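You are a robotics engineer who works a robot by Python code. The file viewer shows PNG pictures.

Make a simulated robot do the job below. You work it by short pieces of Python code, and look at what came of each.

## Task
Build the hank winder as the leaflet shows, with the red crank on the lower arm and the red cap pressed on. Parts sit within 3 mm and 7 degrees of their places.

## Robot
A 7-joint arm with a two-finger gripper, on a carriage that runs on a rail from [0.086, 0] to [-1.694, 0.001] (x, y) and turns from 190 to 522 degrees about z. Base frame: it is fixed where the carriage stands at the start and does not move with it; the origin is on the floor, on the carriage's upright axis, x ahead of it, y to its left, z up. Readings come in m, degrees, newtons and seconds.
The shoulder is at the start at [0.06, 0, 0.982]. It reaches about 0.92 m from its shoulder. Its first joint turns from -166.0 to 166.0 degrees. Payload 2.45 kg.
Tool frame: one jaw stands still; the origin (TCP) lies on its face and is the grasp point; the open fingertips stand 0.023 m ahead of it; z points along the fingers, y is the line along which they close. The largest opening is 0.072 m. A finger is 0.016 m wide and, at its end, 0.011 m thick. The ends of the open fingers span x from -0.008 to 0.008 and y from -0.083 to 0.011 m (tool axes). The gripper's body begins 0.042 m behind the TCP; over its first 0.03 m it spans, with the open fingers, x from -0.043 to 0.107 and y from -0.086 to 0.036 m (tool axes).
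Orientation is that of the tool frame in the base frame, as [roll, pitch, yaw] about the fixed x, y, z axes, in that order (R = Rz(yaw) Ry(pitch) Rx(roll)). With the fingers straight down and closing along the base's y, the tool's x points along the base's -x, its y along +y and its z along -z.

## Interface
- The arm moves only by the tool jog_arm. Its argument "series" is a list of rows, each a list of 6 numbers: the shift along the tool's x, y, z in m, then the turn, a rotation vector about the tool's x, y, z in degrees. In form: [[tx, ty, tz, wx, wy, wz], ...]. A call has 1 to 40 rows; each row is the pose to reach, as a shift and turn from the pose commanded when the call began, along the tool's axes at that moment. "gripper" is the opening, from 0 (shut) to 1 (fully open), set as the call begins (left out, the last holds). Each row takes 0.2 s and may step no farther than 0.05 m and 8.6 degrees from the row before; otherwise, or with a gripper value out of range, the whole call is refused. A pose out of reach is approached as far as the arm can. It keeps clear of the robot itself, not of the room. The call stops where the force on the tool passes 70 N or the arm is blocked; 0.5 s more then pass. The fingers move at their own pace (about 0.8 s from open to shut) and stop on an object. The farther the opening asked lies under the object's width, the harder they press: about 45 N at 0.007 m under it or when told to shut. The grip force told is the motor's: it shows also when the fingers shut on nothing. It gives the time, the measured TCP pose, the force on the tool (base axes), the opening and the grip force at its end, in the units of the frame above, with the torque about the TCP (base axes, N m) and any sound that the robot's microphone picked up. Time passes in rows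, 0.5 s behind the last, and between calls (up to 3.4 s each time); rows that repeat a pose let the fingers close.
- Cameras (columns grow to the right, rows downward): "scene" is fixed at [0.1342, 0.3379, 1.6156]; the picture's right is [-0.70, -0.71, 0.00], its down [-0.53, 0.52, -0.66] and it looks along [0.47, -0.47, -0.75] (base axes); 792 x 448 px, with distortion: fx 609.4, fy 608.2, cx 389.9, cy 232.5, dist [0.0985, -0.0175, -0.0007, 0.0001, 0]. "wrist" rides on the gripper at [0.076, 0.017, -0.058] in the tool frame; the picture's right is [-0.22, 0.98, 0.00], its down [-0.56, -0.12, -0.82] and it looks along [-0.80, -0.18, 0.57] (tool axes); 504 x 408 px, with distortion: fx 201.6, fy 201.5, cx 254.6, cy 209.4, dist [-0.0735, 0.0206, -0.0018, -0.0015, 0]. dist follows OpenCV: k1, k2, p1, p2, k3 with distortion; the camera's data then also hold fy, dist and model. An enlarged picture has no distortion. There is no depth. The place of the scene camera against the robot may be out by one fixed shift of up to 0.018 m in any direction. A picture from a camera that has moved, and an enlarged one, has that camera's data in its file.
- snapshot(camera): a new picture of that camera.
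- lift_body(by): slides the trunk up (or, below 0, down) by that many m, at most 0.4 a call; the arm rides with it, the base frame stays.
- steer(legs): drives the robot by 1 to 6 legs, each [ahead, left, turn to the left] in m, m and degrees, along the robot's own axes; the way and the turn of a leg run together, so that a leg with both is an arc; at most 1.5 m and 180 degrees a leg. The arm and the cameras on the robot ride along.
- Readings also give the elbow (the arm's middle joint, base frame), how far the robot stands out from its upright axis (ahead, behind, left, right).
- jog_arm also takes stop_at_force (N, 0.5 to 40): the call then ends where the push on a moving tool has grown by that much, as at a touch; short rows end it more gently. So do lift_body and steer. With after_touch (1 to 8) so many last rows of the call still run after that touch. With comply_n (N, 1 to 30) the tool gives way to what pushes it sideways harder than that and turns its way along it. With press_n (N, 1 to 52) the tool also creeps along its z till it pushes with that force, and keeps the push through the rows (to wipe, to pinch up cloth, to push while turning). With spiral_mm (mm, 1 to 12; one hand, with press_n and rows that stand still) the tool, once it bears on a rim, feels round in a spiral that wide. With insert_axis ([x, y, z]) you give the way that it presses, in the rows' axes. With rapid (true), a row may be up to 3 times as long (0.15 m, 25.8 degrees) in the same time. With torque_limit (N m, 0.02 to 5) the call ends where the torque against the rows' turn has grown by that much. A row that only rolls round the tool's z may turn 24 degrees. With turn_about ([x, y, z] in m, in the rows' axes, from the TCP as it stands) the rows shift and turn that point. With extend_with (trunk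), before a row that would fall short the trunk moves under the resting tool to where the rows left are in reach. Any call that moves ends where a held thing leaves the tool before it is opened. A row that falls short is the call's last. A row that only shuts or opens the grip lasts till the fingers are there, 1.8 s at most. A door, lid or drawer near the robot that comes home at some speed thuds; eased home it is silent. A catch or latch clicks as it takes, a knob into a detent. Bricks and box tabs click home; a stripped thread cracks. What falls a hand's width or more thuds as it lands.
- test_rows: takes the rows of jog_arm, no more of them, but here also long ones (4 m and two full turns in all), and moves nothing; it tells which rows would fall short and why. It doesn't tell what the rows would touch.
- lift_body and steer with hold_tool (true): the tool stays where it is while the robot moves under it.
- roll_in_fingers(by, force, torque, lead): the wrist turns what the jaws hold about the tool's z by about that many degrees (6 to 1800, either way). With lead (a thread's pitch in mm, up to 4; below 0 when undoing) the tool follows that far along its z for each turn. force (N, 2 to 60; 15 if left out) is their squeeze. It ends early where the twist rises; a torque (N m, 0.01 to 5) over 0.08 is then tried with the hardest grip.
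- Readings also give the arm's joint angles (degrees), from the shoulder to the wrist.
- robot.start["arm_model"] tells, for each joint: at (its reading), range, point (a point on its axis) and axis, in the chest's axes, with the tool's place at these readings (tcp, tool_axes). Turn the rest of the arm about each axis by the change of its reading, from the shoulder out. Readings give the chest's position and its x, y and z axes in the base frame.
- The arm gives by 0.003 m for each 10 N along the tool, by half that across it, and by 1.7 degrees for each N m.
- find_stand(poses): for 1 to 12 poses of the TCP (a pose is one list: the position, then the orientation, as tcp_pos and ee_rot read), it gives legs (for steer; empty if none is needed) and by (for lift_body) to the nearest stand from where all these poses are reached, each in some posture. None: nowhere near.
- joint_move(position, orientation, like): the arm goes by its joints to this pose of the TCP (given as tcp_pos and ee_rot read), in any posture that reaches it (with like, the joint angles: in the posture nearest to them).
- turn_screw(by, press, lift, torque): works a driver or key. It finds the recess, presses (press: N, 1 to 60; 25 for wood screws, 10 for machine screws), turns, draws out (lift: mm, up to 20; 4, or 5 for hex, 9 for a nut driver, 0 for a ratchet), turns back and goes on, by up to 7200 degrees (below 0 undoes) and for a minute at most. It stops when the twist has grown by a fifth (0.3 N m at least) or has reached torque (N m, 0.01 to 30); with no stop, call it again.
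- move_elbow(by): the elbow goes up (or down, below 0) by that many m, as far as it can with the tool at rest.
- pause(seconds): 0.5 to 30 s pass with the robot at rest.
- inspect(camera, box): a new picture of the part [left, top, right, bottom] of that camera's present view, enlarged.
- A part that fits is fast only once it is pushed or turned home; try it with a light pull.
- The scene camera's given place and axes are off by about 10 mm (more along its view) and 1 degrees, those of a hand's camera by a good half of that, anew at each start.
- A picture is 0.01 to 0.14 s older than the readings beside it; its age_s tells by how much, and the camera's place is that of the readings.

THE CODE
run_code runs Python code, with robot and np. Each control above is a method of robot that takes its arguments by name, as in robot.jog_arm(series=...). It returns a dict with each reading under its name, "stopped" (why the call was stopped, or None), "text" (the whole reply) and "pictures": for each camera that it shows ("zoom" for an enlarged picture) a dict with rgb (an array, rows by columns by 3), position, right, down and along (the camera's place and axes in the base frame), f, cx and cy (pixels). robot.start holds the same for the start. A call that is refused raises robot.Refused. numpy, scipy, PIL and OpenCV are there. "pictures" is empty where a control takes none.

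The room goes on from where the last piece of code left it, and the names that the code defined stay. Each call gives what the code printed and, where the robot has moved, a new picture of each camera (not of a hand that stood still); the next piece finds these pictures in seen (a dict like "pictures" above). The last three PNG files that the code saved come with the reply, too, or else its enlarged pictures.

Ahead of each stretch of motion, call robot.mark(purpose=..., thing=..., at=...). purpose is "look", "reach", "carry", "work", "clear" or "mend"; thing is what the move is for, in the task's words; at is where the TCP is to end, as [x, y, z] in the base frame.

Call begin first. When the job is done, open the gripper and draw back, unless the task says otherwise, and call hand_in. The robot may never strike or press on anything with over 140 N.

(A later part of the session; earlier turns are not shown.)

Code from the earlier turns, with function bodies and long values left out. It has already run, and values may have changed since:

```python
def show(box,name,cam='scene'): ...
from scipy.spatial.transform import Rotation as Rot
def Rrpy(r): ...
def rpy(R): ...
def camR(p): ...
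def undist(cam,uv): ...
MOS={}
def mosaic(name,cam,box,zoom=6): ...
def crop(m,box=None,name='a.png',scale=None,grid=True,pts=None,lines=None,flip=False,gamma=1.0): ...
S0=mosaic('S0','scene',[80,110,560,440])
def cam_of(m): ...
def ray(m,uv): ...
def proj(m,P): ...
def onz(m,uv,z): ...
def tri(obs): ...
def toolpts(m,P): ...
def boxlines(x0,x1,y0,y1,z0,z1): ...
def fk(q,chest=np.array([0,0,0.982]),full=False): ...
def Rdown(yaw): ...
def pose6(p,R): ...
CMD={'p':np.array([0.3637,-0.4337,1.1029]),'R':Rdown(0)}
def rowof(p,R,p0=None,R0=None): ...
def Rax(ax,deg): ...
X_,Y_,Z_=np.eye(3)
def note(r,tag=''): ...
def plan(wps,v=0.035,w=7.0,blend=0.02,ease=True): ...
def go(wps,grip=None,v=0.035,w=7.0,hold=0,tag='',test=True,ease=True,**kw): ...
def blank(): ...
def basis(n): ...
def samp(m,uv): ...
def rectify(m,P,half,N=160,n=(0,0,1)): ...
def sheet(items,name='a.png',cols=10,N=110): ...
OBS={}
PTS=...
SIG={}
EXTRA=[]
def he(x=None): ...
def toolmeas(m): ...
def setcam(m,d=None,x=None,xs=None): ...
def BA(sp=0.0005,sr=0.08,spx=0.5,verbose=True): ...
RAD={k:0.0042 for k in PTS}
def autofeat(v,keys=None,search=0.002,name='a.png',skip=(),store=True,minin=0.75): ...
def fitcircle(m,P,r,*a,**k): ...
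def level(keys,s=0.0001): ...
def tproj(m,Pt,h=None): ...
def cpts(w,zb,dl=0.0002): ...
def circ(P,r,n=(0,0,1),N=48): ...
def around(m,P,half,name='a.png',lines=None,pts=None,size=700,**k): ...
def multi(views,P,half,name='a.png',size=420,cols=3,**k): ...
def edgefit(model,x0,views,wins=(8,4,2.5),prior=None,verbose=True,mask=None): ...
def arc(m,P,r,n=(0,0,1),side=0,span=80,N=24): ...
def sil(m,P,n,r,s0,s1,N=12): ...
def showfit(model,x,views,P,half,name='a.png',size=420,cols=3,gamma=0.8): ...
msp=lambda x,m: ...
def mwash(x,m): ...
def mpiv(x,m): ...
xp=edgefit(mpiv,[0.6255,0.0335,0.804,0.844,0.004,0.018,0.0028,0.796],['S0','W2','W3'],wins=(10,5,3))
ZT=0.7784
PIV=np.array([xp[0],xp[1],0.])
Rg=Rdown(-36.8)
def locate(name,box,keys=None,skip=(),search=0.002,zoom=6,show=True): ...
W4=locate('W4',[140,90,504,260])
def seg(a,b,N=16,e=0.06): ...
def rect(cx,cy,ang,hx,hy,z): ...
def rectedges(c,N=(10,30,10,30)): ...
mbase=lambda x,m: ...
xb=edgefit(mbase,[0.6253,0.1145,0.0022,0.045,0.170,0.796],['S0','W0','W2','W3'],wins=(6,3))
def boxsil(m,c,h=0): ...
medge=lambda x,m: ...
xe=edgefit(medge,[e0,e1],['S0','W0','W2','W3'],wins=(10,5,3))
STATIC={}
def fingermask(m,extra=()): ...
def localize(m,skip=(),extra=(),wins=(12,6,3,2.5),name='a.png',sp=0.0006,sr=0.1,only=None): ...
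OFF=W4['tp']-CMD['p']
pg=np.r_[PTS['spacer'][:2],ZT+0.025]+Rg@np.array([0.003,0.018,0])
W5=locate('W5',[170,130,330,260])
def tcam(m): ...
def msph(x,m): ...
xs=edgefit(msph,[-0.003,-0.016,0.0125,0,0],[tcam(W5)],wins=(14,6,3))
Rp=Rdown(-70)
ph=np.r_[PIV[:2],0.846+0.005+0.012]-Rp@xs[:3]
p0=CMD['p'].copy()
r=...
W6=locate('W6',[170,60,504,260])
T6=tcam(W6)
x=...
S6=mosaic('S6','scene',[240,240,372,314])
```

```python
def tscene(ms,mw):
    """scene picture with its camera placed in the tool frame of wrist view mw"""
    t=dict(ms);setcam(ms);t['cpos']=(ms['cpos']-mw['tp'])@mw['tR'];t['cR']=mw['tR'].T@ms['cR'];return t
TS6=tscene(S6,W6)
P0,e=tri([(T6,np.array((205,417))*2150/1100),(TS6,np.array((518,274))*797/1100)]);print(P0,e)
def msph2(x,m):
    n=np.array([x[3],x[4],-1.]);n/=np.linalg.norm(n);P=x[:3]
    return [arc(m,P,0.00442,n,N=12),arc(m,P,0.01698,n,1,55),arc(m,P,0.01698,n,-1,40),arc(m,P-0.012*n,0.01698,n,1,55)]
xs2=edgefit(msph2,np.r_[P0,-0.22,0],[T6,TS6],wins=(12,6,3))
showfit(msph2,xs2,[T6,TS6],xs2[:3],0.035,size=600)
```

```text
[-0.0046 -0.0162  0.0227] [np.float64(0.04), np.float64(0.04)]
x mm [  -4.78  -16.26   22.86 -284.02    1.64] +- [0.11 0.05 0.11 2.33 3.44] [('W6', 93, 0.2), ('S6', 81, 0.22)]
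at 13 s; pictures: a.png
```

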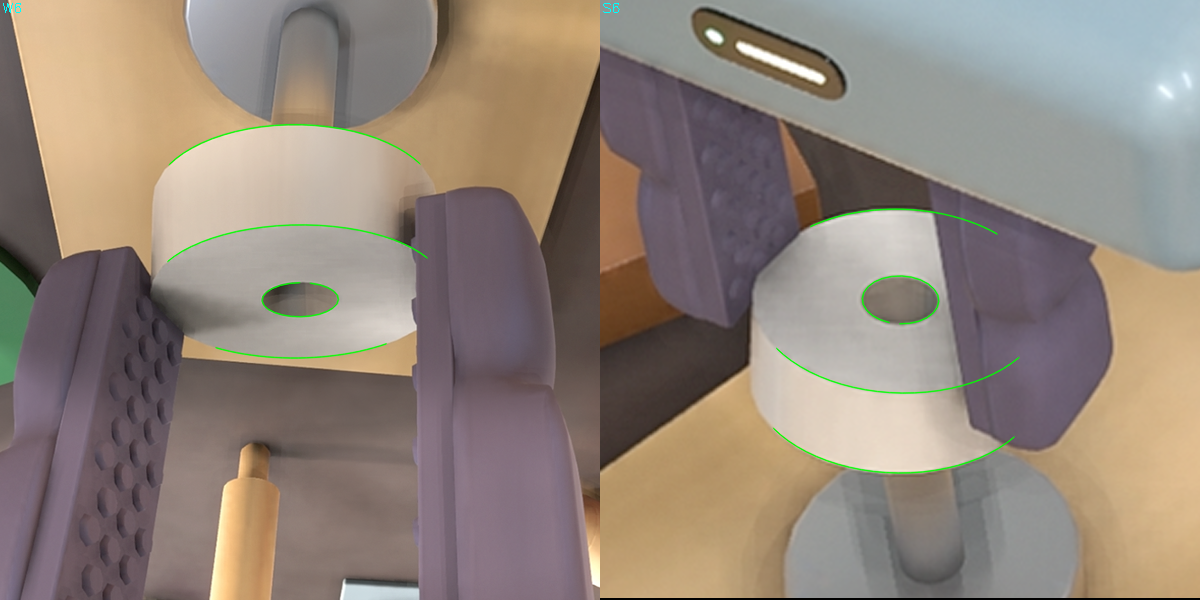

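```python
n=np.array([xs2[3],xs2[4],-1.]);n/=np.linalg.norm(n)
print('top',W6['tp']+W6['tR']@xs2[:3],'bottom',W6['tp']+W6['tR']@(xs2[:3]-0.012*n),PIV)
o=0.0308
pads=lambda x,m:boxlines(-.008,.008,0,.003,-.030,.023)+boxlines(-.008,.008,-o-.003,-o,-.030,.023)
showfit(pads,None,[T6,TS6],np.array([0,-0.016,0.008]),0.036,size=640)
showfit(lambda x,m:[],None,[T6,TS6],np.array([0,-0.016,0.008]),0.036,size=640,name='b.png',gamma=0.6)
showfit(lambda x,m:boxlines(-.008,.008,0,.003,-.030,.023)+boxlines(-.008,.008,-m['opening']-.003,-m['opening'],-.030,.023),None,[tcam(W5),tcam(W4)],np.array([0,-0.022,0.008]),0.04,size=640,name='c.png')
```

```text
top [0.6272 0.0316 0.854 ] bottom [0.626  0.0347 0.8425] [0.6255 0.0344 0.    ]
at 13 s; pictures: a.png, b.png, c.png
```

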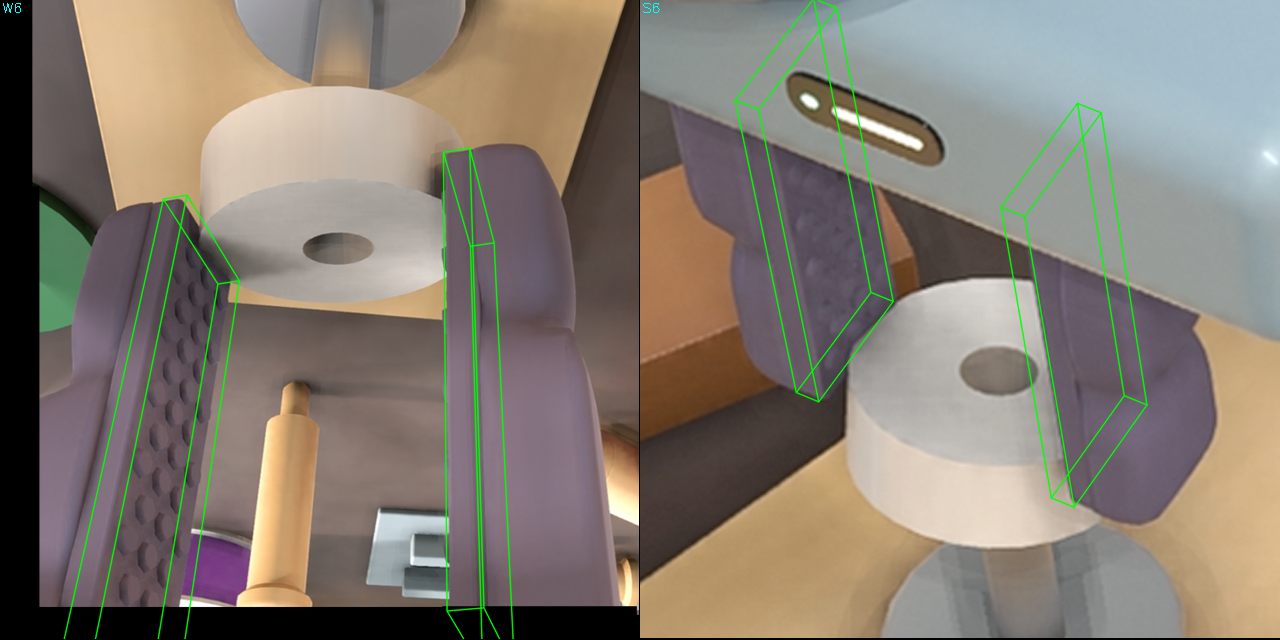

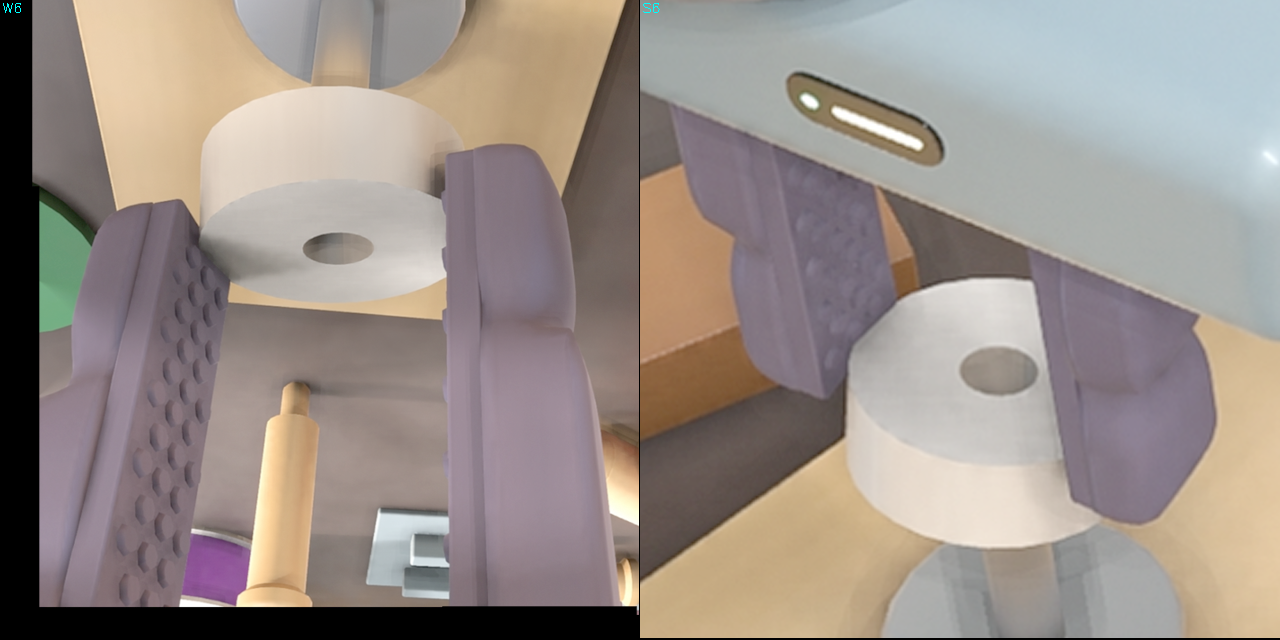

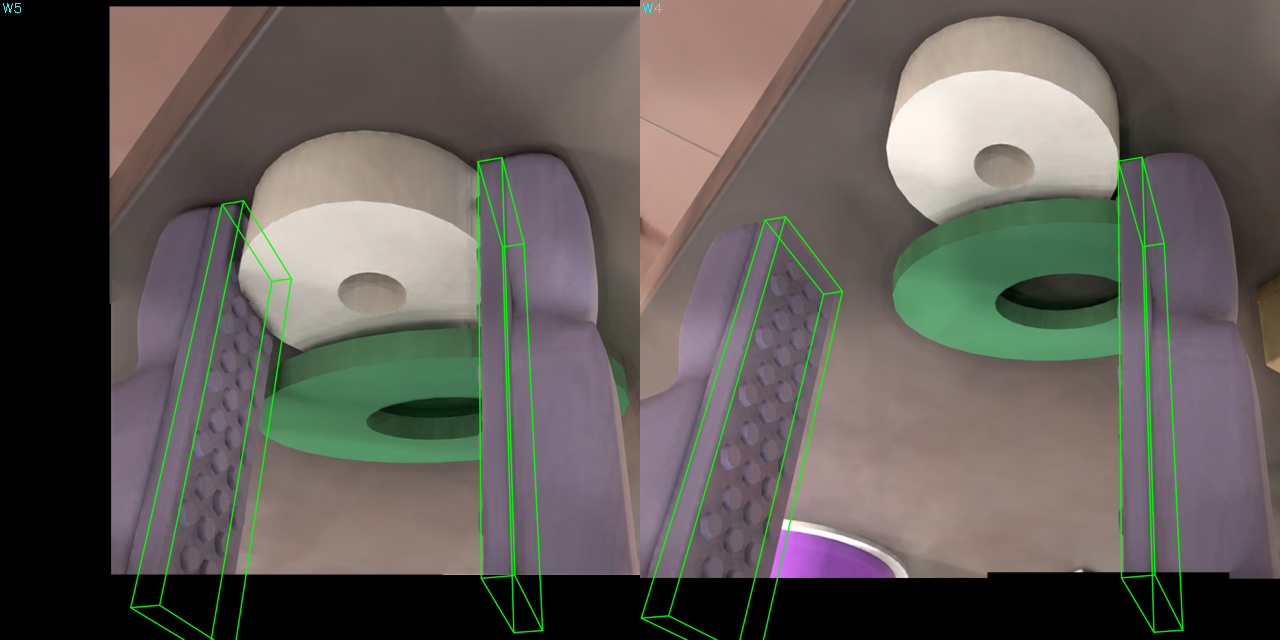

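```python
top=W6['tp']+W6['tR']@xs2[:3]
d=np.r_[PIV[:2]-top[:2],0]
p0=CMD['p'].copy()
robot.mark(purpose='carry',thing='white spacer',at=list(p0+d+[0,0,-0.036]))
r=go([(p0+d+[0,0,-0.001],Rp,0.0015),(p0+d+[0,0,-0.012],Rp,0.003)],tag='level',stop_at_force=5)
W7=locate('W7',[170,100,330,260])
crop(W7,name='a.png')
```

```text
level t 14.9 tcp [0.639, 0.0435, 0.8648] rot [180.0, 0.1, 110.1] meas-cmd mm [ 1.2 -1.1  0.5] deg [-0.09 -0.03  0.1 ] 
  F [0.4, -2.4, 0.4] T [-0.09, -0.06, 0.06] open 0.0308 grip 10.3 q [2.7, 37.4, 10.7, 106.6, -22.1, 43.1, 73.3] chest [0.0832, 0.0003, 0.9819] stopped None
  extra {"joints allow a turn about the tool's z of": [230.0, -270.0]}
W7 9 tiles (984, 995, 3)
at 15 s; pictures: scene, wrist, a.png
```

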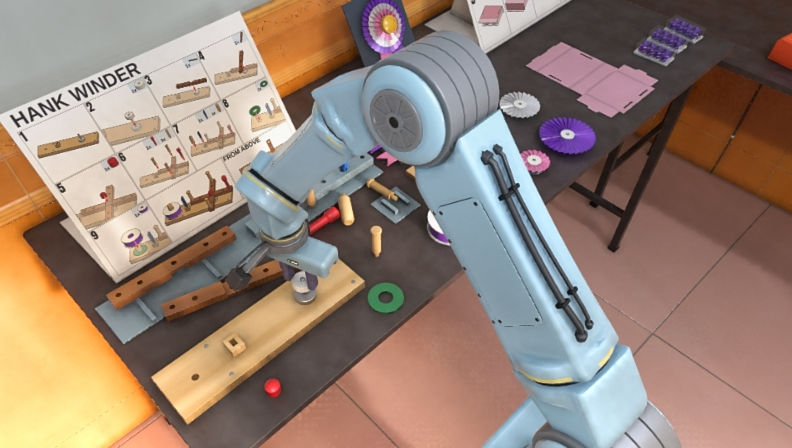

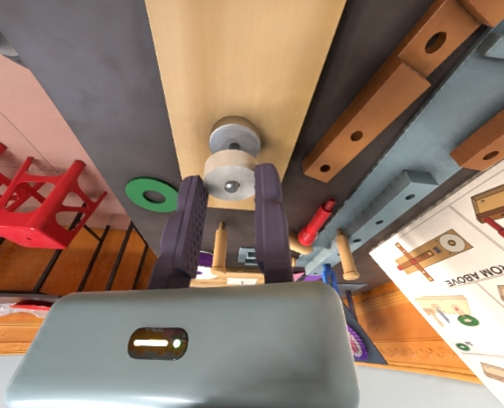

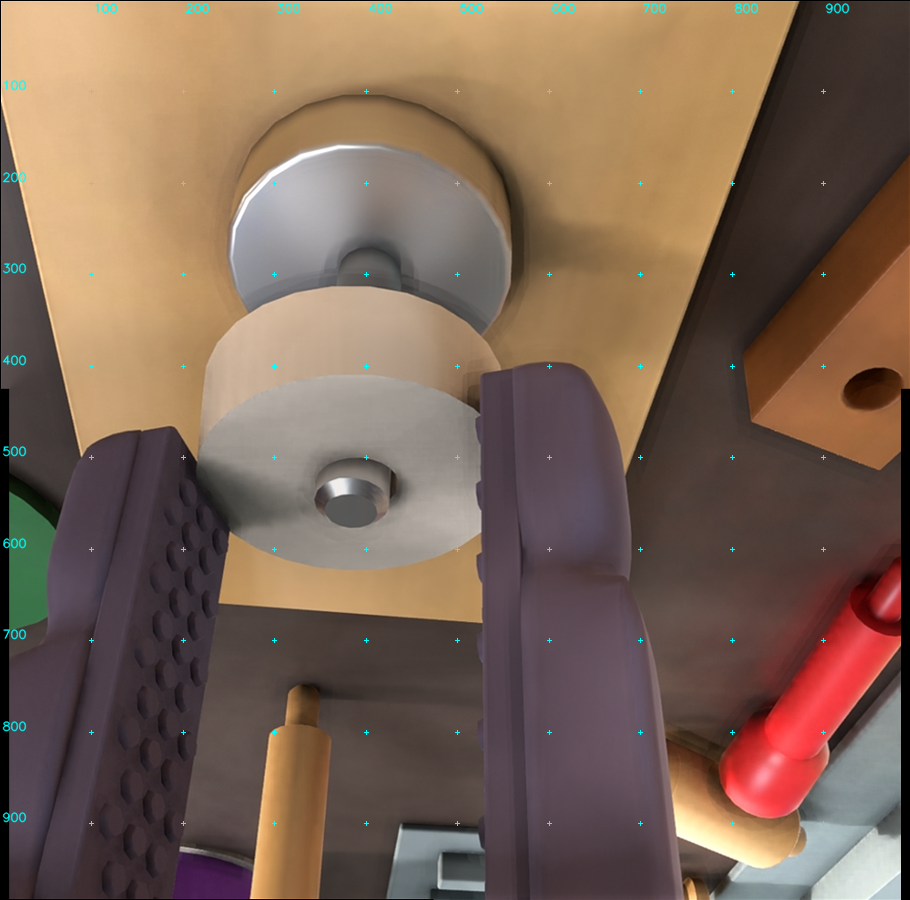

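```python
p0=CMD['p'].copy()
r=go([(p0+[0,-0.0005,-0.004],Rp,0.005),(p0+[0,-0.0005,-0.0245],Rp,0.005)],tag='seat',stop_at_force=5)
W8=locate('W8',[170,100,330,260])
localize(W8,extra=[(-0.026,0.016,-0.035,0.003,0.012,0.04)],name=None,only=['base'])
xs3=edgefit(msph2,np.r_[xs2[:3],0,0],[tcam(W8)],wins=(14,6,3))
print(W8['tp']+W8['tR']@xs3[:3])
crop(W8,name='a.png')
# lower arm geometry
def armmodel(x,m,notchup=True):
    c=np.array([x[0],x[1],x[3]]);a=np.array([np.sin(x[2]),np.cos(x[2]),0]);b=np.array([a[1],-a[0],0]);out=[]
    for s in(-1,1):
        for t in(-1,1): out.append(seg(c+s*x[6]*a+t*x[5]*b,c+s*x[4]*a+t*x[5]*b,14))
        out.append(seg(c+s*x[4]*a-x[5]*b,c+s*x[4]*a+x[5]*b,6));out.append(seg(c+s*x[6]*a-x[5]*b,c+s*x[6]*a+x[5]*b,6))
    return out
lc=(PTS['low_o']+PTS['low_o2'])/2;dl=PTS['low_o2']-PTS['low_o'];uc=(PTS['up_o']+PTS['up_o2'])/2;du=PTS['up_o2']-PTS['up_o']
xl=edgefit(armmodel,[lc[0],lc[1],np.arctan2(dl[0],dl[1]),lc[2],0.11,0.012,0.0125],['S0','W2','W3','W6'],wins=(10,5,3))
xu=edgefit(armmodel,[uc[0],uc[1],np.arctan2(du[0],du[1]),uc[2],0.11,0.012,0.0125],['S0','W2','W3','W6'],wins=(10,5,3))
crop(S0,[100,650,1350,1350],'b.png',lines=[proj(S0,l) for l in armmodel(xl,S0)+armmodel(xu,S0)])
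```

```text
seat t 16.6 tcp [0.6382, 0.0443, 0.8411] rot [179.9, 0.0, 110.1] meas-cmd mm [0.4 0.2 1.3] deg [ 0.03 -0.09  0.1 ] 
  F [0.4, -0.9, 3.8] T [-0.05, -0.08, 0.01] open 0.0308 grip 11.1 q [2.1, 39.7, 10.0, 107.1, -21.6, 39.6, 74.7] chest [0.0829, 0.0004, 0.982] stopped None
  extra {"joints allow a turn about the tool's z of": [230.0, -280.0]}
W8 9 tiles (984, 995, 3)
x mm [ 0.18  0.2  -0.27 -0.04  0.    1.01] +- [0.27 0.78 0.5  2.42 2.52 2.17] [('W8', 12, 0.25)]
W8 tool [0.639  0.0447 0.8416] vis-cmd mm [1.2  0.51 1.81] deg [ 0.03 -0.05  0.18]
x mm [ -5.25 -16.4   23.09 -30.07  35.65] +- [0.18 0.07 0.19 3.54 4.67] [('W8', 78, 0.31)]
[0.6255 0.0341 0.8185]
x mm [730.6  106.63 280.25 795.03 109.94  13.49  13.33] +- [0.11 0.07 0.81 0.13 0.1  0.04 0.08] [('S0', 80, 0.18), ('W2', 41, 0.28), ('W3', 40, 1.1), ('W6', 36, 0.42)]
x mm [824.48 152.22  33.13 805.71 109.9   13.05  13.04] +- [0.13 0.08 0.92 0.11 0.09 0.06 0.12] [('S0', 80, 0.07), ('W2', 40, 0.58), ('W3', 26, 0.24), ('W6', 13, 0.1)]
at 17 s; pictures: scene, wrist, a.png, b.png
```

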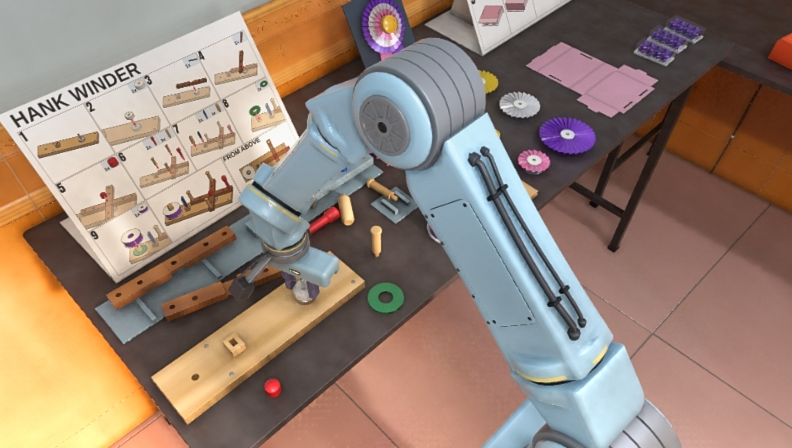

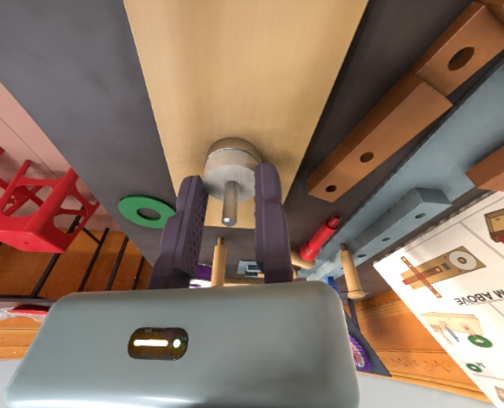

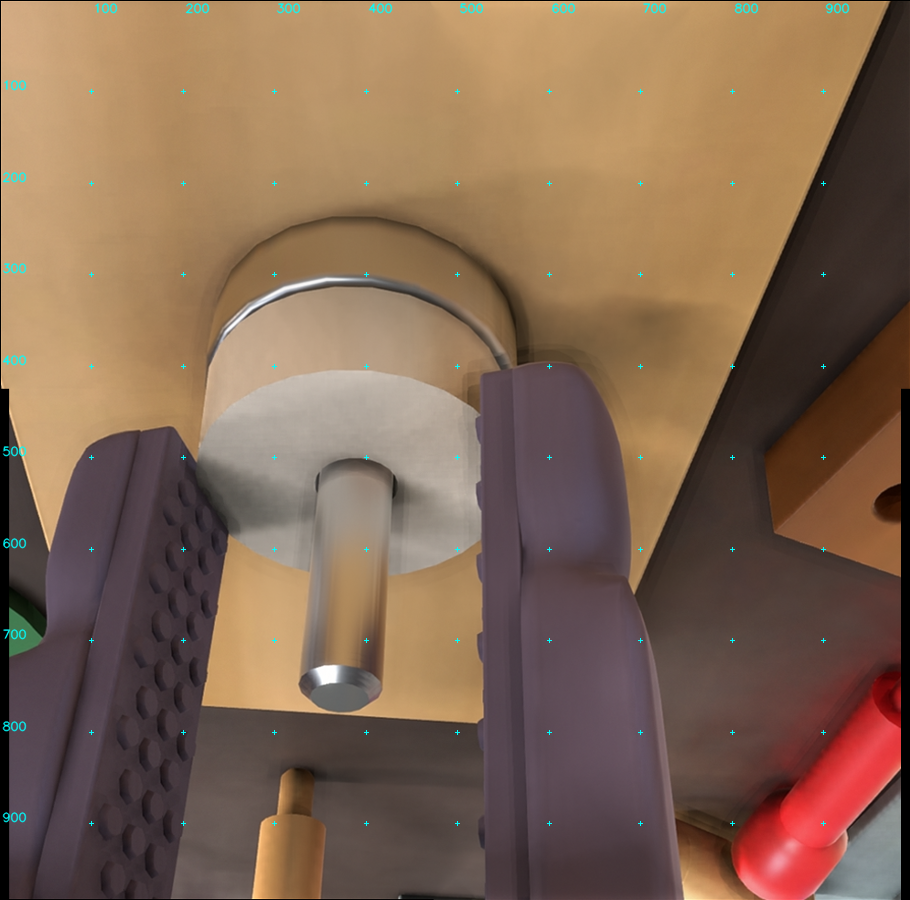

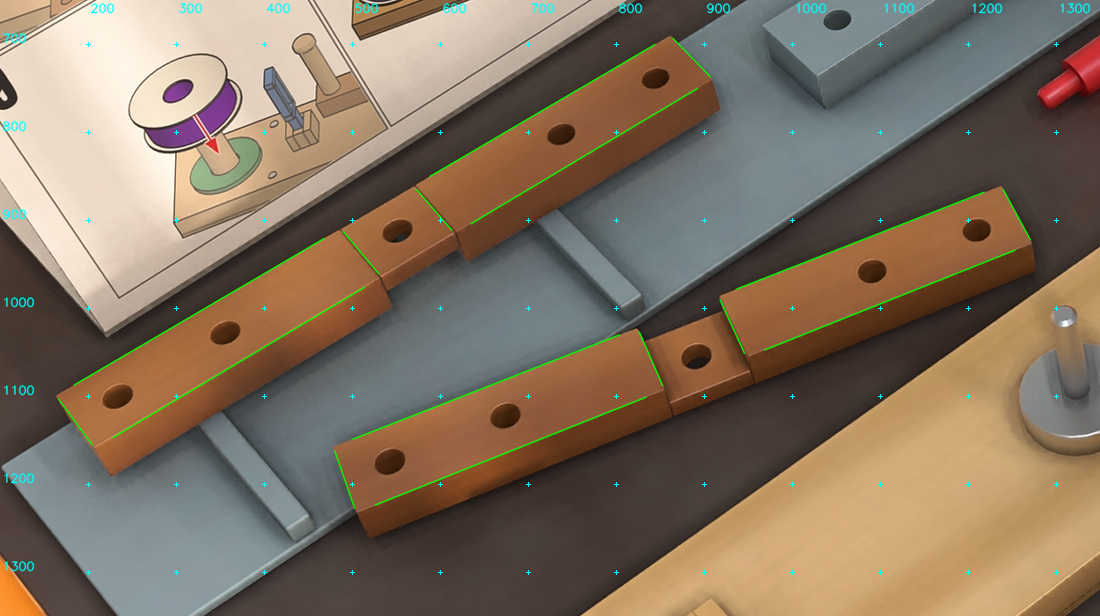

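```python
ZS=0.8184
yl=-90-np.degrees(xl[2]);Rl=Rdown(yl)
pl=np.array([xl[0],xl[1],ZT+0.025])+Rl@np.array([-0.023,0.0145,0])
p0=CMD['p'].copy()
robot.mark(purpose='clear',thing='white spacer',at=list(p0+[0,0,0.045]))
r=go([(p0+Rp[:,1]*0.001+[0,0,0.0005],Rp)],grip=0.56,tag='open')
robot.mark(purpose='reach',thing='lower arm',at=list(pl))
r=go([(p0+Rp[:,1]*0.002+[0,0,0.04],Rp,0.025),(np.r_[0.5*(p0[:2]+pl[:2]),0.882],Rdown(-88)),(pl+[0,0,0.05],Rl),(pl+[0,0,0.025],Rl,0.02)],hold=1,tag='hover lower arm')
STATIC['pivot']=lambda m:sil(m,PIV,Z_,0.00397,0.826,0.8415)+[arc(m,PIV+Z_*xp[3],xp[6],side=-1),arc(m,PIV+Z_*xp[7],xp[5],side=1,span=60)]
STATIC['low']=lambda m:armmodel(np.r_[xl[:5],0.0131,xl[6]],m)
STATIC['up']=lambda m:armmodel(xu,m)
W9=locate('W9',[60,40,460,260])
localize(W9)
print('arm centre in tool',(np.array([xl[0],xl[1],xl[3]])-W9['tp'])@W9['tR']*1e3)
```

```text
open t 17.3 tcp [0.6383, 0.0444, 0.8408] rot [179.9, 0.0, 110.1] meas-cmd mm [-0.5 -0.1  0.5] deg [ 0.03 -0.09  0.1 ] 
  F [-0.4, 0.2, -0.1] T [-0.02, -0.01, -0.03] open 0.0402 grip 0.1 q [2.1, 39.8, 9.9, 107.2, -21.6, 39.5, 74.8] chest [0.0831, 0.0004, 0.9819] stopped None
  extra {"joints allow a turn about the tool's z of": [230.0, -280.0]}
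hover lower arm t 19.7 tcp [0.7396, 0.0808, 0.8283] rot [179.8, 0.0, 73.7] meas-cmd mm [ 1.4  0.3 -0.1] deg [-0.06 -0.19 -0.24] 
  F [1.1, 0.4, -0.4] T [0.01, -0.03, -0.02] open 0.0402 grip 0.1 q [-6.9, 51.3, 1.4, 82.3, -15.9, 53.9, 100.9] chest [0.0832, 0.0004, 0.9814] stopped None
  extra {"joints allow a turn about the tool's z of": [170.0, -300.0]}
W9 24 tiles (1425, 2560, 3)
x mm [-0.23  1.48 -0.15 -0.29  1.79 -0.14] +- [0.04 0.05 0.04 0.48 0.4  0.5 ] [('W9', 189, 0.57)]
W9 tool [0.7408 0.082  0.8279] vis-cmd mm [ 2.65  1.53 -0.55] deg [-0.04 -0.1  -0.21]
arm centre in tool [ 20.7417 -16.7585  32.7841]
at 20 s; pictures: scene, wrist, a.png
```

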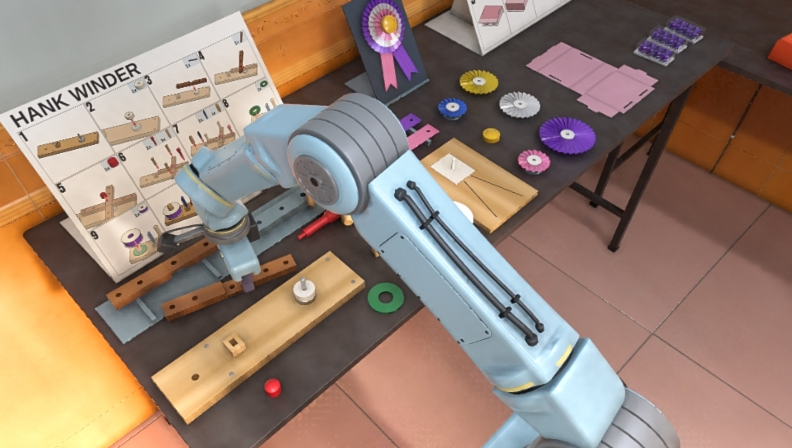

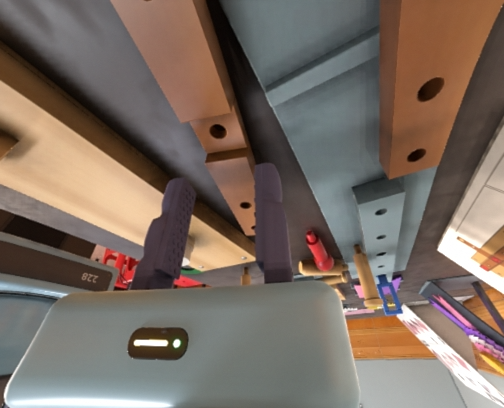

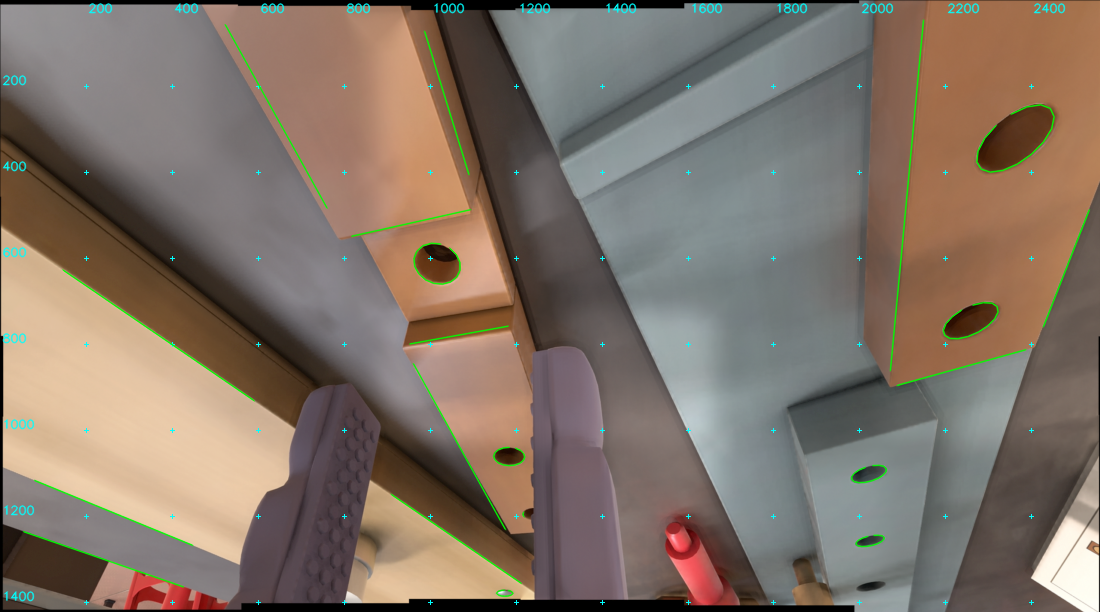

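```python
def armframe(x):
    # x: centre of the top face (3), yaw, pitch (about width), roll (about length)
    R=Rot.from_euler('ZYX',[x[3],x[4],x[5]]).as_matrix();return x[:3],R   # R[:,0] along the arm
def arm6(x,m,kind='low',hw=0.013,nl=0.0133,rh=None,th=0.016,holes=True):
    c,R=armframe(x);a,b,n=R.T;out=[];cp=cam_of(m)[0]
    rh=rh or (0.00457 if kind=='low' else 0.00438)
    for s in(-1,1):
        for t in(-1,1): out.append(seg(c+s*nl*a+t*hw*b,c+s*0.11*a+t*hw*b,16))
        out.append(seg(c+s*0.11*a-hw*b,c+s*0.11*a+hw*b,6));out.append(seg(c+s*nl*a-hw*b,c+s*nl*a+hw*b,8))
        if holes:
            for d in(0.06,0.096): out.append(arc(m,c+s*d*a,rh,n,N=8))
    if kind=='up': out.append(arc(m,c,0.00458,n,N=10))
    else: out.append(arc(m,c-0.008*n,0.0048,n,1,70,N=12))
    return out
def fmask(m,U):
    if m['cam']=='scene': return np.ones(len(U))
    M=m.get('M');
    if M is None: M=m['M']=fingermask(m)
    H,W=M.shape;return M[np.clip(U[:,1],0,H-1).astype(int),np.clip(U[:,0],0,W-1).astype(int)]
localize(W9,skip=['low','low_c','low_i','low_o','low_i2','low_o2'],name=None)
f=lambda x,m:arm6(x,m,'low',hw=x[6],nl=x[7])
xl6=edgefit(f,[xl[0],xl[1],0.795,np.pi/2-xl[2],0,0.05,0.013,0.0133],['S0','W2','W3','W6','W9'],wins=(16,8,4,2.5),mask=fmask)
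print(np.degrees(xl6[3:6]))
crop(W9,[300,0,1400,1300],'a.png',lines=[proj(W9,l) for l in f(xl6,W9)])
print('arm centre in tool',(xl6[:3]-W9['tp'])@W9['tR']*1e3, W9['tR'].T@armframe(xl6)[1])
```

```text
x mm [-0.22  1.32 -0.19 -0.29  2.19  0.38] +- [0.05 0.09 0.04 0.46 0.46 0.55] [('W9', 132, 0.41)]
W9 tool [0.7408 0.0819 0.8278] vis-cmd mm [ 2.66  1.38 -0.59] deg [-0.04 -0.08 -0.18]
x mm [ 729.75  106.78  796.1  1300.67  -13.49  -57.16   12.88   13.47] +- [0.02 0.03 0.03 0.42 0.55 2.44 0.02 0.04] [('S0', 168, 0.21), ('W2', 89, 0.28), ('W3', 90, 0.22), ('W6', 74, 0.32), ('W9', 74, 0.41)]
[74.5227 -0.7729 -3.275 ]
arm centre in tool [ 20.8112 -17.6473  31.6772] [[ 0.9998 -0.0124 -0.0145]
 [-0.0132 -0.9984 -0.0554]
 [-0.0138  0.0556 -0.9984]]
at 20 s; pictures: a.png
```

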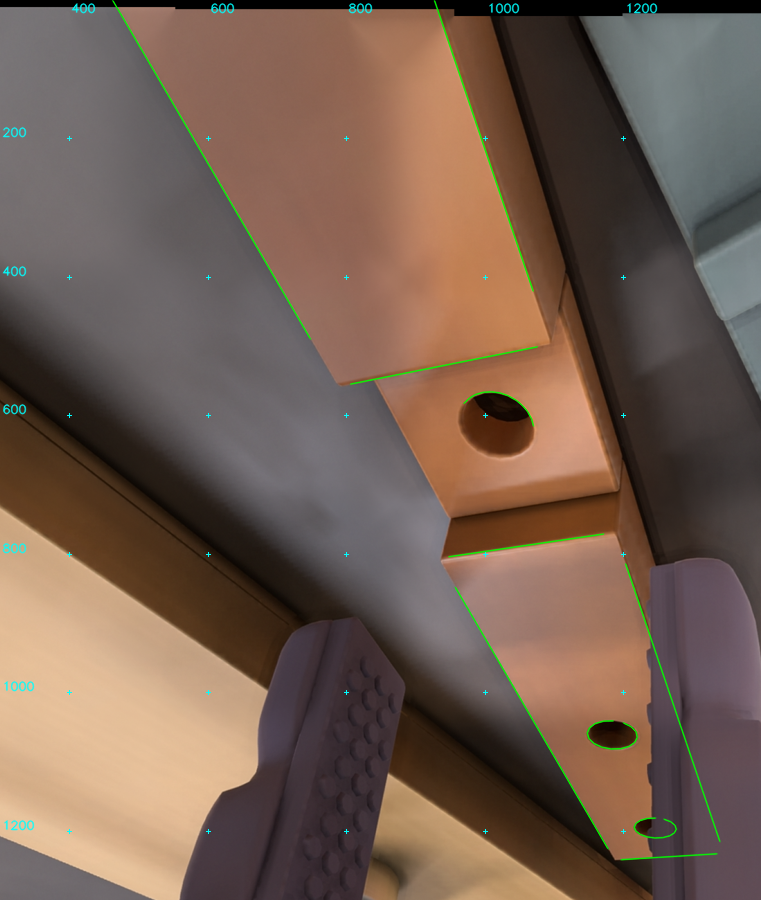

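```python
NRM={k:armframe(xl6)[1][:,2] for k in RAD if k.startswith('low')}
c,R=armframe(xl6)
for k,d in(('low_o',-.096),('low_i',-.06),('low_i2',.06),('low_o2',.096)): PTS[k]=c+d*R[:,0]
PTS['low_c']=c-0.008*R[:,2]
def holeobs(v,k,wins=(6,3,2.5),store=True):
    m=MOS[v];n=NRM.get(k,Z_);a,b,_=basis(n);H,W=m['rgb'].shape[:2];c,R=cam_of(m)
    if (PTS[k]-c)@R[:,2]<0.03: return None
    U=proj(m,arc(m,PTS[k],RAD[k],n,N=16))
    if U.min()<8 or U[:,0].max()>W-8 or U[:,1].max()>H-8 or fmask(m,U).min()==0 or samp(m,U).max(-1).min()<1: return None
    if (c-PTS[k])@n/np.linalg.norm(c-PTS[k])<0.25: return None
    f=lambda x,m:[arc(m,PTS[k]+x[0]*a+x[1]*b,x[2],n,N=20)]
    x=edgefit(f,[0,0,RAD[k]],[m],wins=wins,verbose=False)
    P=PTS[k]+x[0]*a+x[1]*b
    if abs(x[2]-RAD[k])>0.0003: return None
    if store: OBS[(v,k)]=proj(m,P);SIG[(v,k)]=max(0.5,0.0001*m['f']/np.linalg.norm(P-c))
    return (v+' '+k,m,P,x[2],n)
def pivobs(v):
    m=MOS[v]
    f=lambda x,m:sil(m,PIV+[x[0],x[1],0],Z_,0.00397,0.826,0.8415)+[arc(m,PIV+[x[0],x[1],xp[3]],xp[6],side=-1)]
    x=edgefit(f,[0,0],[m],wins=(6,3),verbose=False);OBS[(v,'pin')]=proj(m,PIV+[x[0],x[1],xp[3]]);SIG[(v,'pin')]=1.0
items=[]
for v,ks in(('W4',['screwA','screwB','spacer','low_o']),('W6',['low_o','low_i','up_o','rack4','rack5']),('W9',['up_o','up_i','low_c','low_i','rack4','rack5'])):
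    for k in ks:
        it=holeobs(v,k)
        if it: items.append(it)
PTS['pin']=PIV+Z_*xp[3]
for v in('S0','W2','W3','W4'): pivobs(v)
sheet(items)
def lowc(P,h):
    o,o2=P('low_o'),P('low_o2');return np.r_[P('low_i')-(o+(o2-o)*36/192),P('low_i2')-(o+(o2-o)*156/192),np.linalg.norm(o2-o)-0.192]/0.0001
EXTRA[3]=lowc
BA(sp=0.0007,sr=0.1)
for k in sorted(RAD)+['pin']: print(k,PTS[k])
```

```text
hand-eye mm [ 4.85 -0.17  0.56] +- [0.24 0.22 0.17] deg [-0.39 -0.13 -0.34] +- [0.05 0.07 0.08]
scene mm [-10.6  -4.4   7. ] [0.62 0.92 0.42]
S0 21 px med 0.09 d [0. 0. 0.] [0. 0. 0.] []
W0 12 px med 0.07 d [-0.02 -0.08 -0.06] [ 0.03 -0.   -0.  ] []
W1 10 px med 0.10 d [-0.6  -0.14  0.02] [ 0.03  0.   -0.04] []
W2 11 px med 0.08 d [-0.18 -0.06  0.06] [-0.08  0.1  -0.08] []
W3 12 px med 0.12 d [ 0.81 -0.38  0.09] [-0.04  0.01 -0.  ] []
W4 5 px med 0.63 d [-0.1  -0.64  0.26] [-0.04 -0.1   0.09] []
W6 5 px med 0.12 d [-0.12  0.69 -0.24] [-0.01  0.01  0.05] []
W9 5 px med 0.27 d [ 0.23  0.62 -0.15] [ 0.01 -0.03  0.  ] []
low_c [0.7308 0.106  0.7883]
low_i [0.7142 0.0483 0.7955]
low_i2 [0.7464 0.1638 0.7973]
low_o [0.7046 0.0136 0.7949]
low_o2 [0.756  0.1985 0.7978]
rack0 [ 0.8057 -0.256   0.7999]
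rack2 [ 0.8058 -0.1561  0.7999]
rack4 [ 0.8059 -0.0561  0.7999]
rack5 [ 0.8059 -0.0061  0.7999]
screwA [ 0.6591 -0.041   0.7965]
screwB [ 0.5932 -0.0411  0.7966]
screwC [0.6591 0.1989 0.7965]
screwD [0.5934 0.1989 0.7965]
spacer [ 0.5193 -0.0518  0.7904]
sph [0.6261 0.2389 0.796 ]
up_c [0.8252 0.1513 0.8059]
up_i [0.823  0.0913 0.806 ]
up_i2 [0.8274 0.2112 0.8059]
up_o [0.8218 0.0554 0.8059]
up_o2 [0.8286 0.2471 0.8059]
pin [0.626  0.0339 0.8449]
at 20 s; pictures: a.png
```

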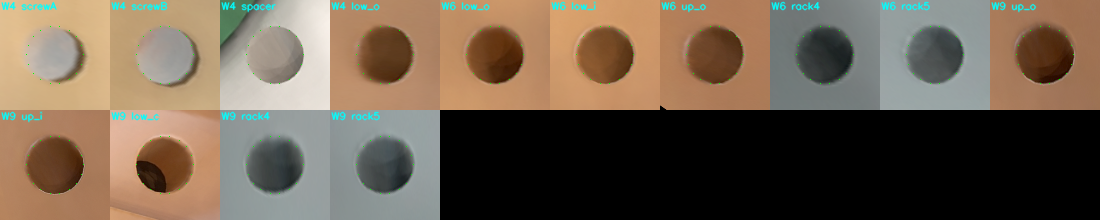

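```python
V0=['S0','W0','W2','W3']
xb=edgefit(mbase,xb,V0+['W6'],wins=(6,3),mask=fmask);ZB=xb[5];BASEC=rect(*xb)
xp=edgefit(mpiv,xp,['S0','W2','W3'],wins=(6,3));PIV=np.array([xp[0],xp[1],0.])
xe=edgefit(medge,xe,V0,wins=(6,3))
ZT=edgefit(lambda x,m:[arc(m,np.r_[PTS['spacer'][:2],x[0]],0.017,side=1,span=60)],[ZT],['S0','W0','W3'],wins=(4,2.5))[0]
flow=lambda x,m:arm6(x,m,'low',hw=0.0129,nl=0.01347)
xl6=edgefit(flow,xl6[:6],['S0','W2','W3','W6','W9'],wins=(6,3),mask=fmask)
f=lambda x,m:arm6(x,m,'up',hw=x[6],nl=x[7])
xu6=edgefit(f,[xu[0],xu[1],xu[3],np.pi/2-xu[2],0,0,0.013,0.013],['S0','W2','W3','W6','W9'],wins=(8,4,2.5),mask=fmask)
fup=lambda x,m:arm6(x,m,'up',hw=0.0129,nl=0.01305)
print(np.degrees(xl6[3:6]),np.degrees(xu6[3:6]));xu6=xu6[:6]
for k in list(STATIC):
    if k.startswith('low') or k.startswith('up'): STATIC.pop(k)
STATIC['up']=lambda m:fup(xu6,m)
OFF=W9['tp']-CMD['p'];print(OFF,ZT)
c,R=armframe(xl6)
Rl=Rdown(np.degrees(xl6[3])-180+0.2)
pl=np.r_[(c-0.008*R[:,2])[:2],ZT+0.0255]+Rl@np.array([-0.023,0.0148,0])
r=go([(pl-OFF+[0,0,0.018],Rl),(pl-OFF,Rl)],tag='down',stop_at_force=8)
if r['stopped'] is None:
    r=go([(CMD['p']-Rl[:,1]*0.0015,Rl)],grip=0.0,hold=3,tag='grip')
W10=locate('W10',[100,0,330,240])
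T10=tcam(W10)
def to_tool(x,m):
    c,R=armframe(x);Rt=m['tR'].T@R;return np.r_[(c-m['tp'])@m['tR'],Rot.from_matrix(Rt).as_euler('ZYX')]
xt=to_tool(xl6,W10);xt[1]=-0.0125;xt[5]=np.pi
xt=edgefit(flow,xt,[T10],wins=(24,12,6,3),mask=fmask)
crop(T10,name='a.png',lines=[proj(T10,l[((l-T10['cpos'])@T10['cR'][:,2])>0.02]) for l in flow(xt,T10) if (((l-T10['cpos'])@T10['cR'][:,2])>0.02).sum()>1])
```

```text
x mm [625.97 113.93   0.02  44.86 169.87 796.17] +- [0.05 0.07 0.42 0.03 0.07 0.06] [('S0', 88, 0.1), ('W0', 31, 0.08), ('W2', 33, 0.12), ('W3', 38, 0.07), ('W6', 22, 0.32)]
x mm [626.12  33.92 805.69 844.7    3.97  17.88   3.79 796.35] +- [0.06 0.03 0.13 0.13 0.03 0.07 0.09 0.13] [('S0', 86, 0.19), ('W2', 92, 0.38), ('W3', 90, 0.31)]
x mm [492.39 491.13] +- [0.09 0.12] [('S0', 60, 0.57), ('W0', 38, 0.79), ('W2', 18, 0.77), ('W3', 28, 0.64)]
x mm [778.55] +- [0.09] [('S0', 24, 0.12), ('W0', 23, 0.07), ('W3', 24, 0.29)]
x mm [ 730.42  106.07  796.3  1298.96  -14.17  -57.31] +- [0.03 0.03 0.03 0.5  0.6  2.62] [('S0', 168, 0.2), ('W2', 89, 0.34), ('W3', 90, 0.39), ('W6', 74, 0.41), ('W9', 73, 0.74)]
x mm [ 825.14  151.3   806.03 1536.82   -1.57  -10.31   12.82   13.03] +- [0.09 0.03 0.1  1.13 1.2  4.64 0.05 0.11] [('S0', 176, 0.25), ('W2', 83, 0.27), ('W3', 61, 0.21), ('W6', 31, 0.38), ('W9', 56, 0.51)]
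[74.4251 -0.8121 -3.2836] [88.0532 -0.0899 -0.591 ]
[ 0.0031  0.0007 -0.0005] 0.7785533832243662
down t 21.1 tcp [0.7379, 0.078, 0.8032] rot [179.8, 0.1, 74.3] meas-cmd mm [ 1.9 -1.3 -1.4] deg [-0.15 -0.17 -0.32] 
  F [-0.1, -0.5, 0.1] T [-0.01, -0.01, -0.01] open 0.0402 grip 0.1 q [-6.7, 53.3, 1.4, 83.3, -15.0, 50.4, 101.2] chest [0.0831, 0.0004, 0.9815] stopped None
  extra {"joints allow a turn about the tool's z of": [170.0, -300.0]}
grip t 22.0 tcp [0.7355, 0.0788, 0.8038] rot [179.8, 0.1, 74.4] meas-cmd mm [ 1.  -0.9 -0.8] deg [-0.15 -0.17 -0.22] 
  F [-0.2, -0.3, -0.1] T [-0.01, 0.02, 0.02] open 0.0252 grip 44.8 q [-6.8, 52.9, 1.4, 83.9, -14.9, 50.1, 101.4] chest [0.0831, 0.0004, 0.9814] stopped None
  extra {'mean force': [0.03, -0.15, 0.0], "joints allow a turn about the tool's z of": [170.0, -300.0]}
W10 12 tiles (1530, 1488, 3)
x mm [  23.64  -13.35    7.39   -0.09   12.9  3149.59] +- [0.14 0.06 0.17 1.09 1.62 6.7 ] [('W10', 52, 0.23)]
at 22 s; pictures: scene, wrist, a.png
```

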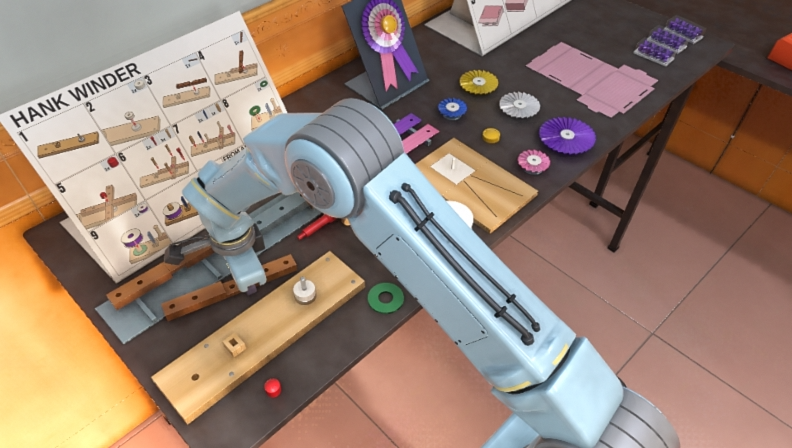

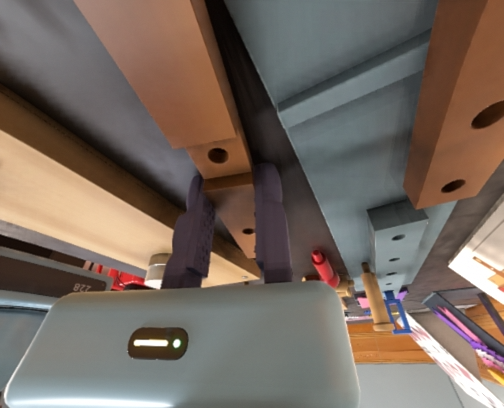

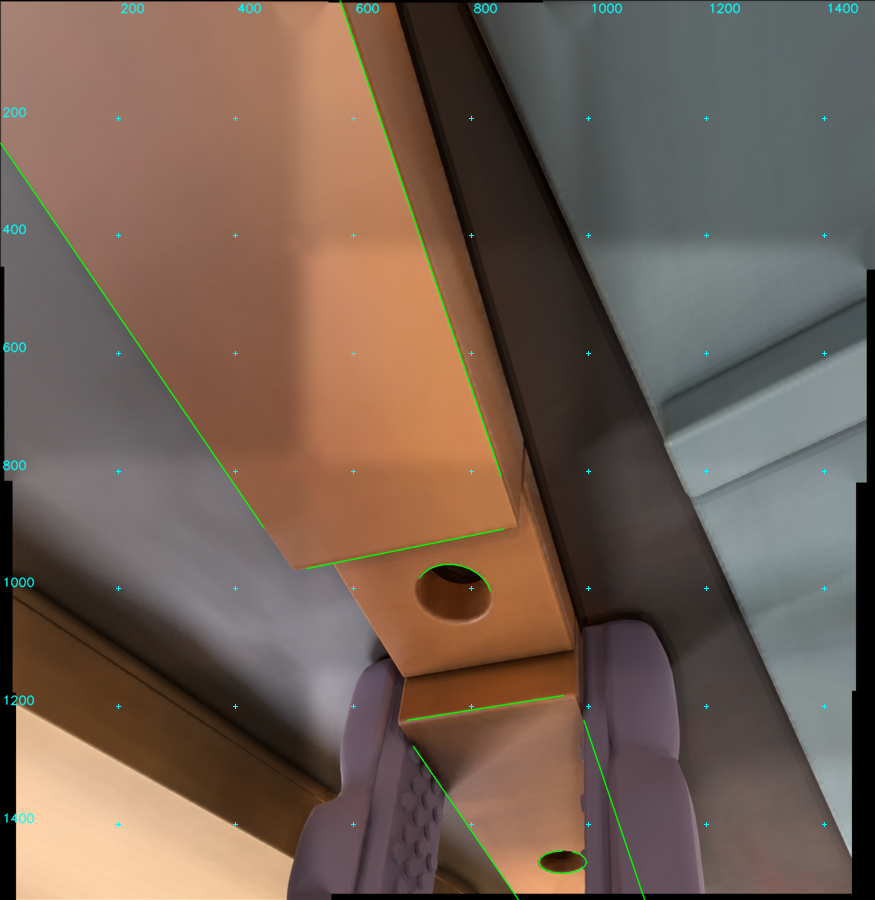

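```python
def tool_for(c_t,R_t,c_w,R_w):
    R=R_w@R_t.T;return np.array(c_w)-R@c_t,R
ct,Rt_=armframe(xt)
Rw=Rot.from_euler('z',90,degrees=True).as_matrix()
ph,Rh=tool_for(ct,Rt_,PIV+[0,0,0.869],Rw)
robot.mark(purpose='carry',thing='lower arm',at=list(ph+[0,0,-0.0345]))
p0=CMD['p'].copy();OFF=np.array([0.0012,0.0,0.0003])
r=go([(p0+[0,0,0.03],CMD['R'],0.02),(p0+[-0.012,-0.008,0.075],CMD['R']),(ph+[0.02,0.01,0.005],Rh),(ph-OFF,Rh,0.015)],hold=1,tag='hover pin')
W11=locate('W11',[60,0,480,250])
def hull_arm(xt,pad=0.002):
    c,R=armframe(xt);P=np.array([c+a*R[:,0]+b*R[:,1]+h*R[:,2] for a in(-0.112,min(0.112,0.075)) for b in(-.013-pad,.013+pad) for h in(pad,-.016-pad)]);return P
def clipmodel(f):
    def g(x,m):
        if 'keep' not in m: m['keep']={}
        Ls=f(x,m)
        if f not in m['keep']:
            c,R=cam_of(m);m['keep'][f]=[((l-c)@R[:,2])>0.025 for l in Ls]
        return [l[k] for l,k in zip(Ls,m['keep'][f]) if k.sum()>2]
    return g
T11=tcam(W11)
xt2=edgefit(clipmodel(flow),xt,[T11],wins=(16,6,3),mask=fmask)
localize(W11,extra=[hull_arm(xt2)],skip=['pivot'])
def to_world(x,m):
    c,R=armframe(x);return m['tp']+m['tR']@c,m['tR']@R
c,R=to_world(xt2,W11);print('bottom hole - pin mm',(c-0.016*R[:,2]-PIV)*1e3,Rot.from_matrix(R).as_euler('ZYX',degrees=True))
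S11=mosaic('S11','scene',[240,240,372,314]);setcam(S11)
crop(S11,name='b.png',lines=[proj(S11,l) for l in flow(np.r_[c,Rot.from_matrix(R).as_euler('ZYX')],S11)])
```

```text
hover pin t 24.2 tcp [0.6377, 0.0093, 0.8773] rot [179.7, 0.5, 90.0] meas-cmd mm [-0.5 -1.1  0.8] deg [0.24 0.16 0.01] 
  F [-0.1, 0.1, -0.5] T [-0.04, -0.03, -0.03] open 0.0252 grip 44.7 q [2.4, 35.3, 5.1, 107.3, -17.0, 43.3, 85.1] chest [0.0834, -0.0004, 0.9828] stopped None
  extra {"joints allow a turn about the tool's z of": [210.0, -290.0]}
W11 24 tiles (1618, 2694, 3)
x mm [  23.81  -13.26    7.25    0.69   14.08 3142.16] +- [0.11 0.05 0.13 1.15 1.62 5.34] [('W11', 55, 0.27)]
x mm [ 1.19  0.99 -0.35 -0.62  0.26  1.26] +- [0.08 0.18 0.08 0.72 0.53 0.55] [('W11', 79, 0.21)]
W11 tool [0.6391 0.0103 0.8769] vis-cmd mm [ 0.86 -0.1   0.42] deg [0.29 0.12 0.07]
bottom hole - pin mm [ -0.2152   0.1932 853.4182] [90.0255 -0.3529 -0.3067]
S11 1 tiles (450, 797, 3)
at 24 s; pictures: scene, wrist, a.png, b.png
```

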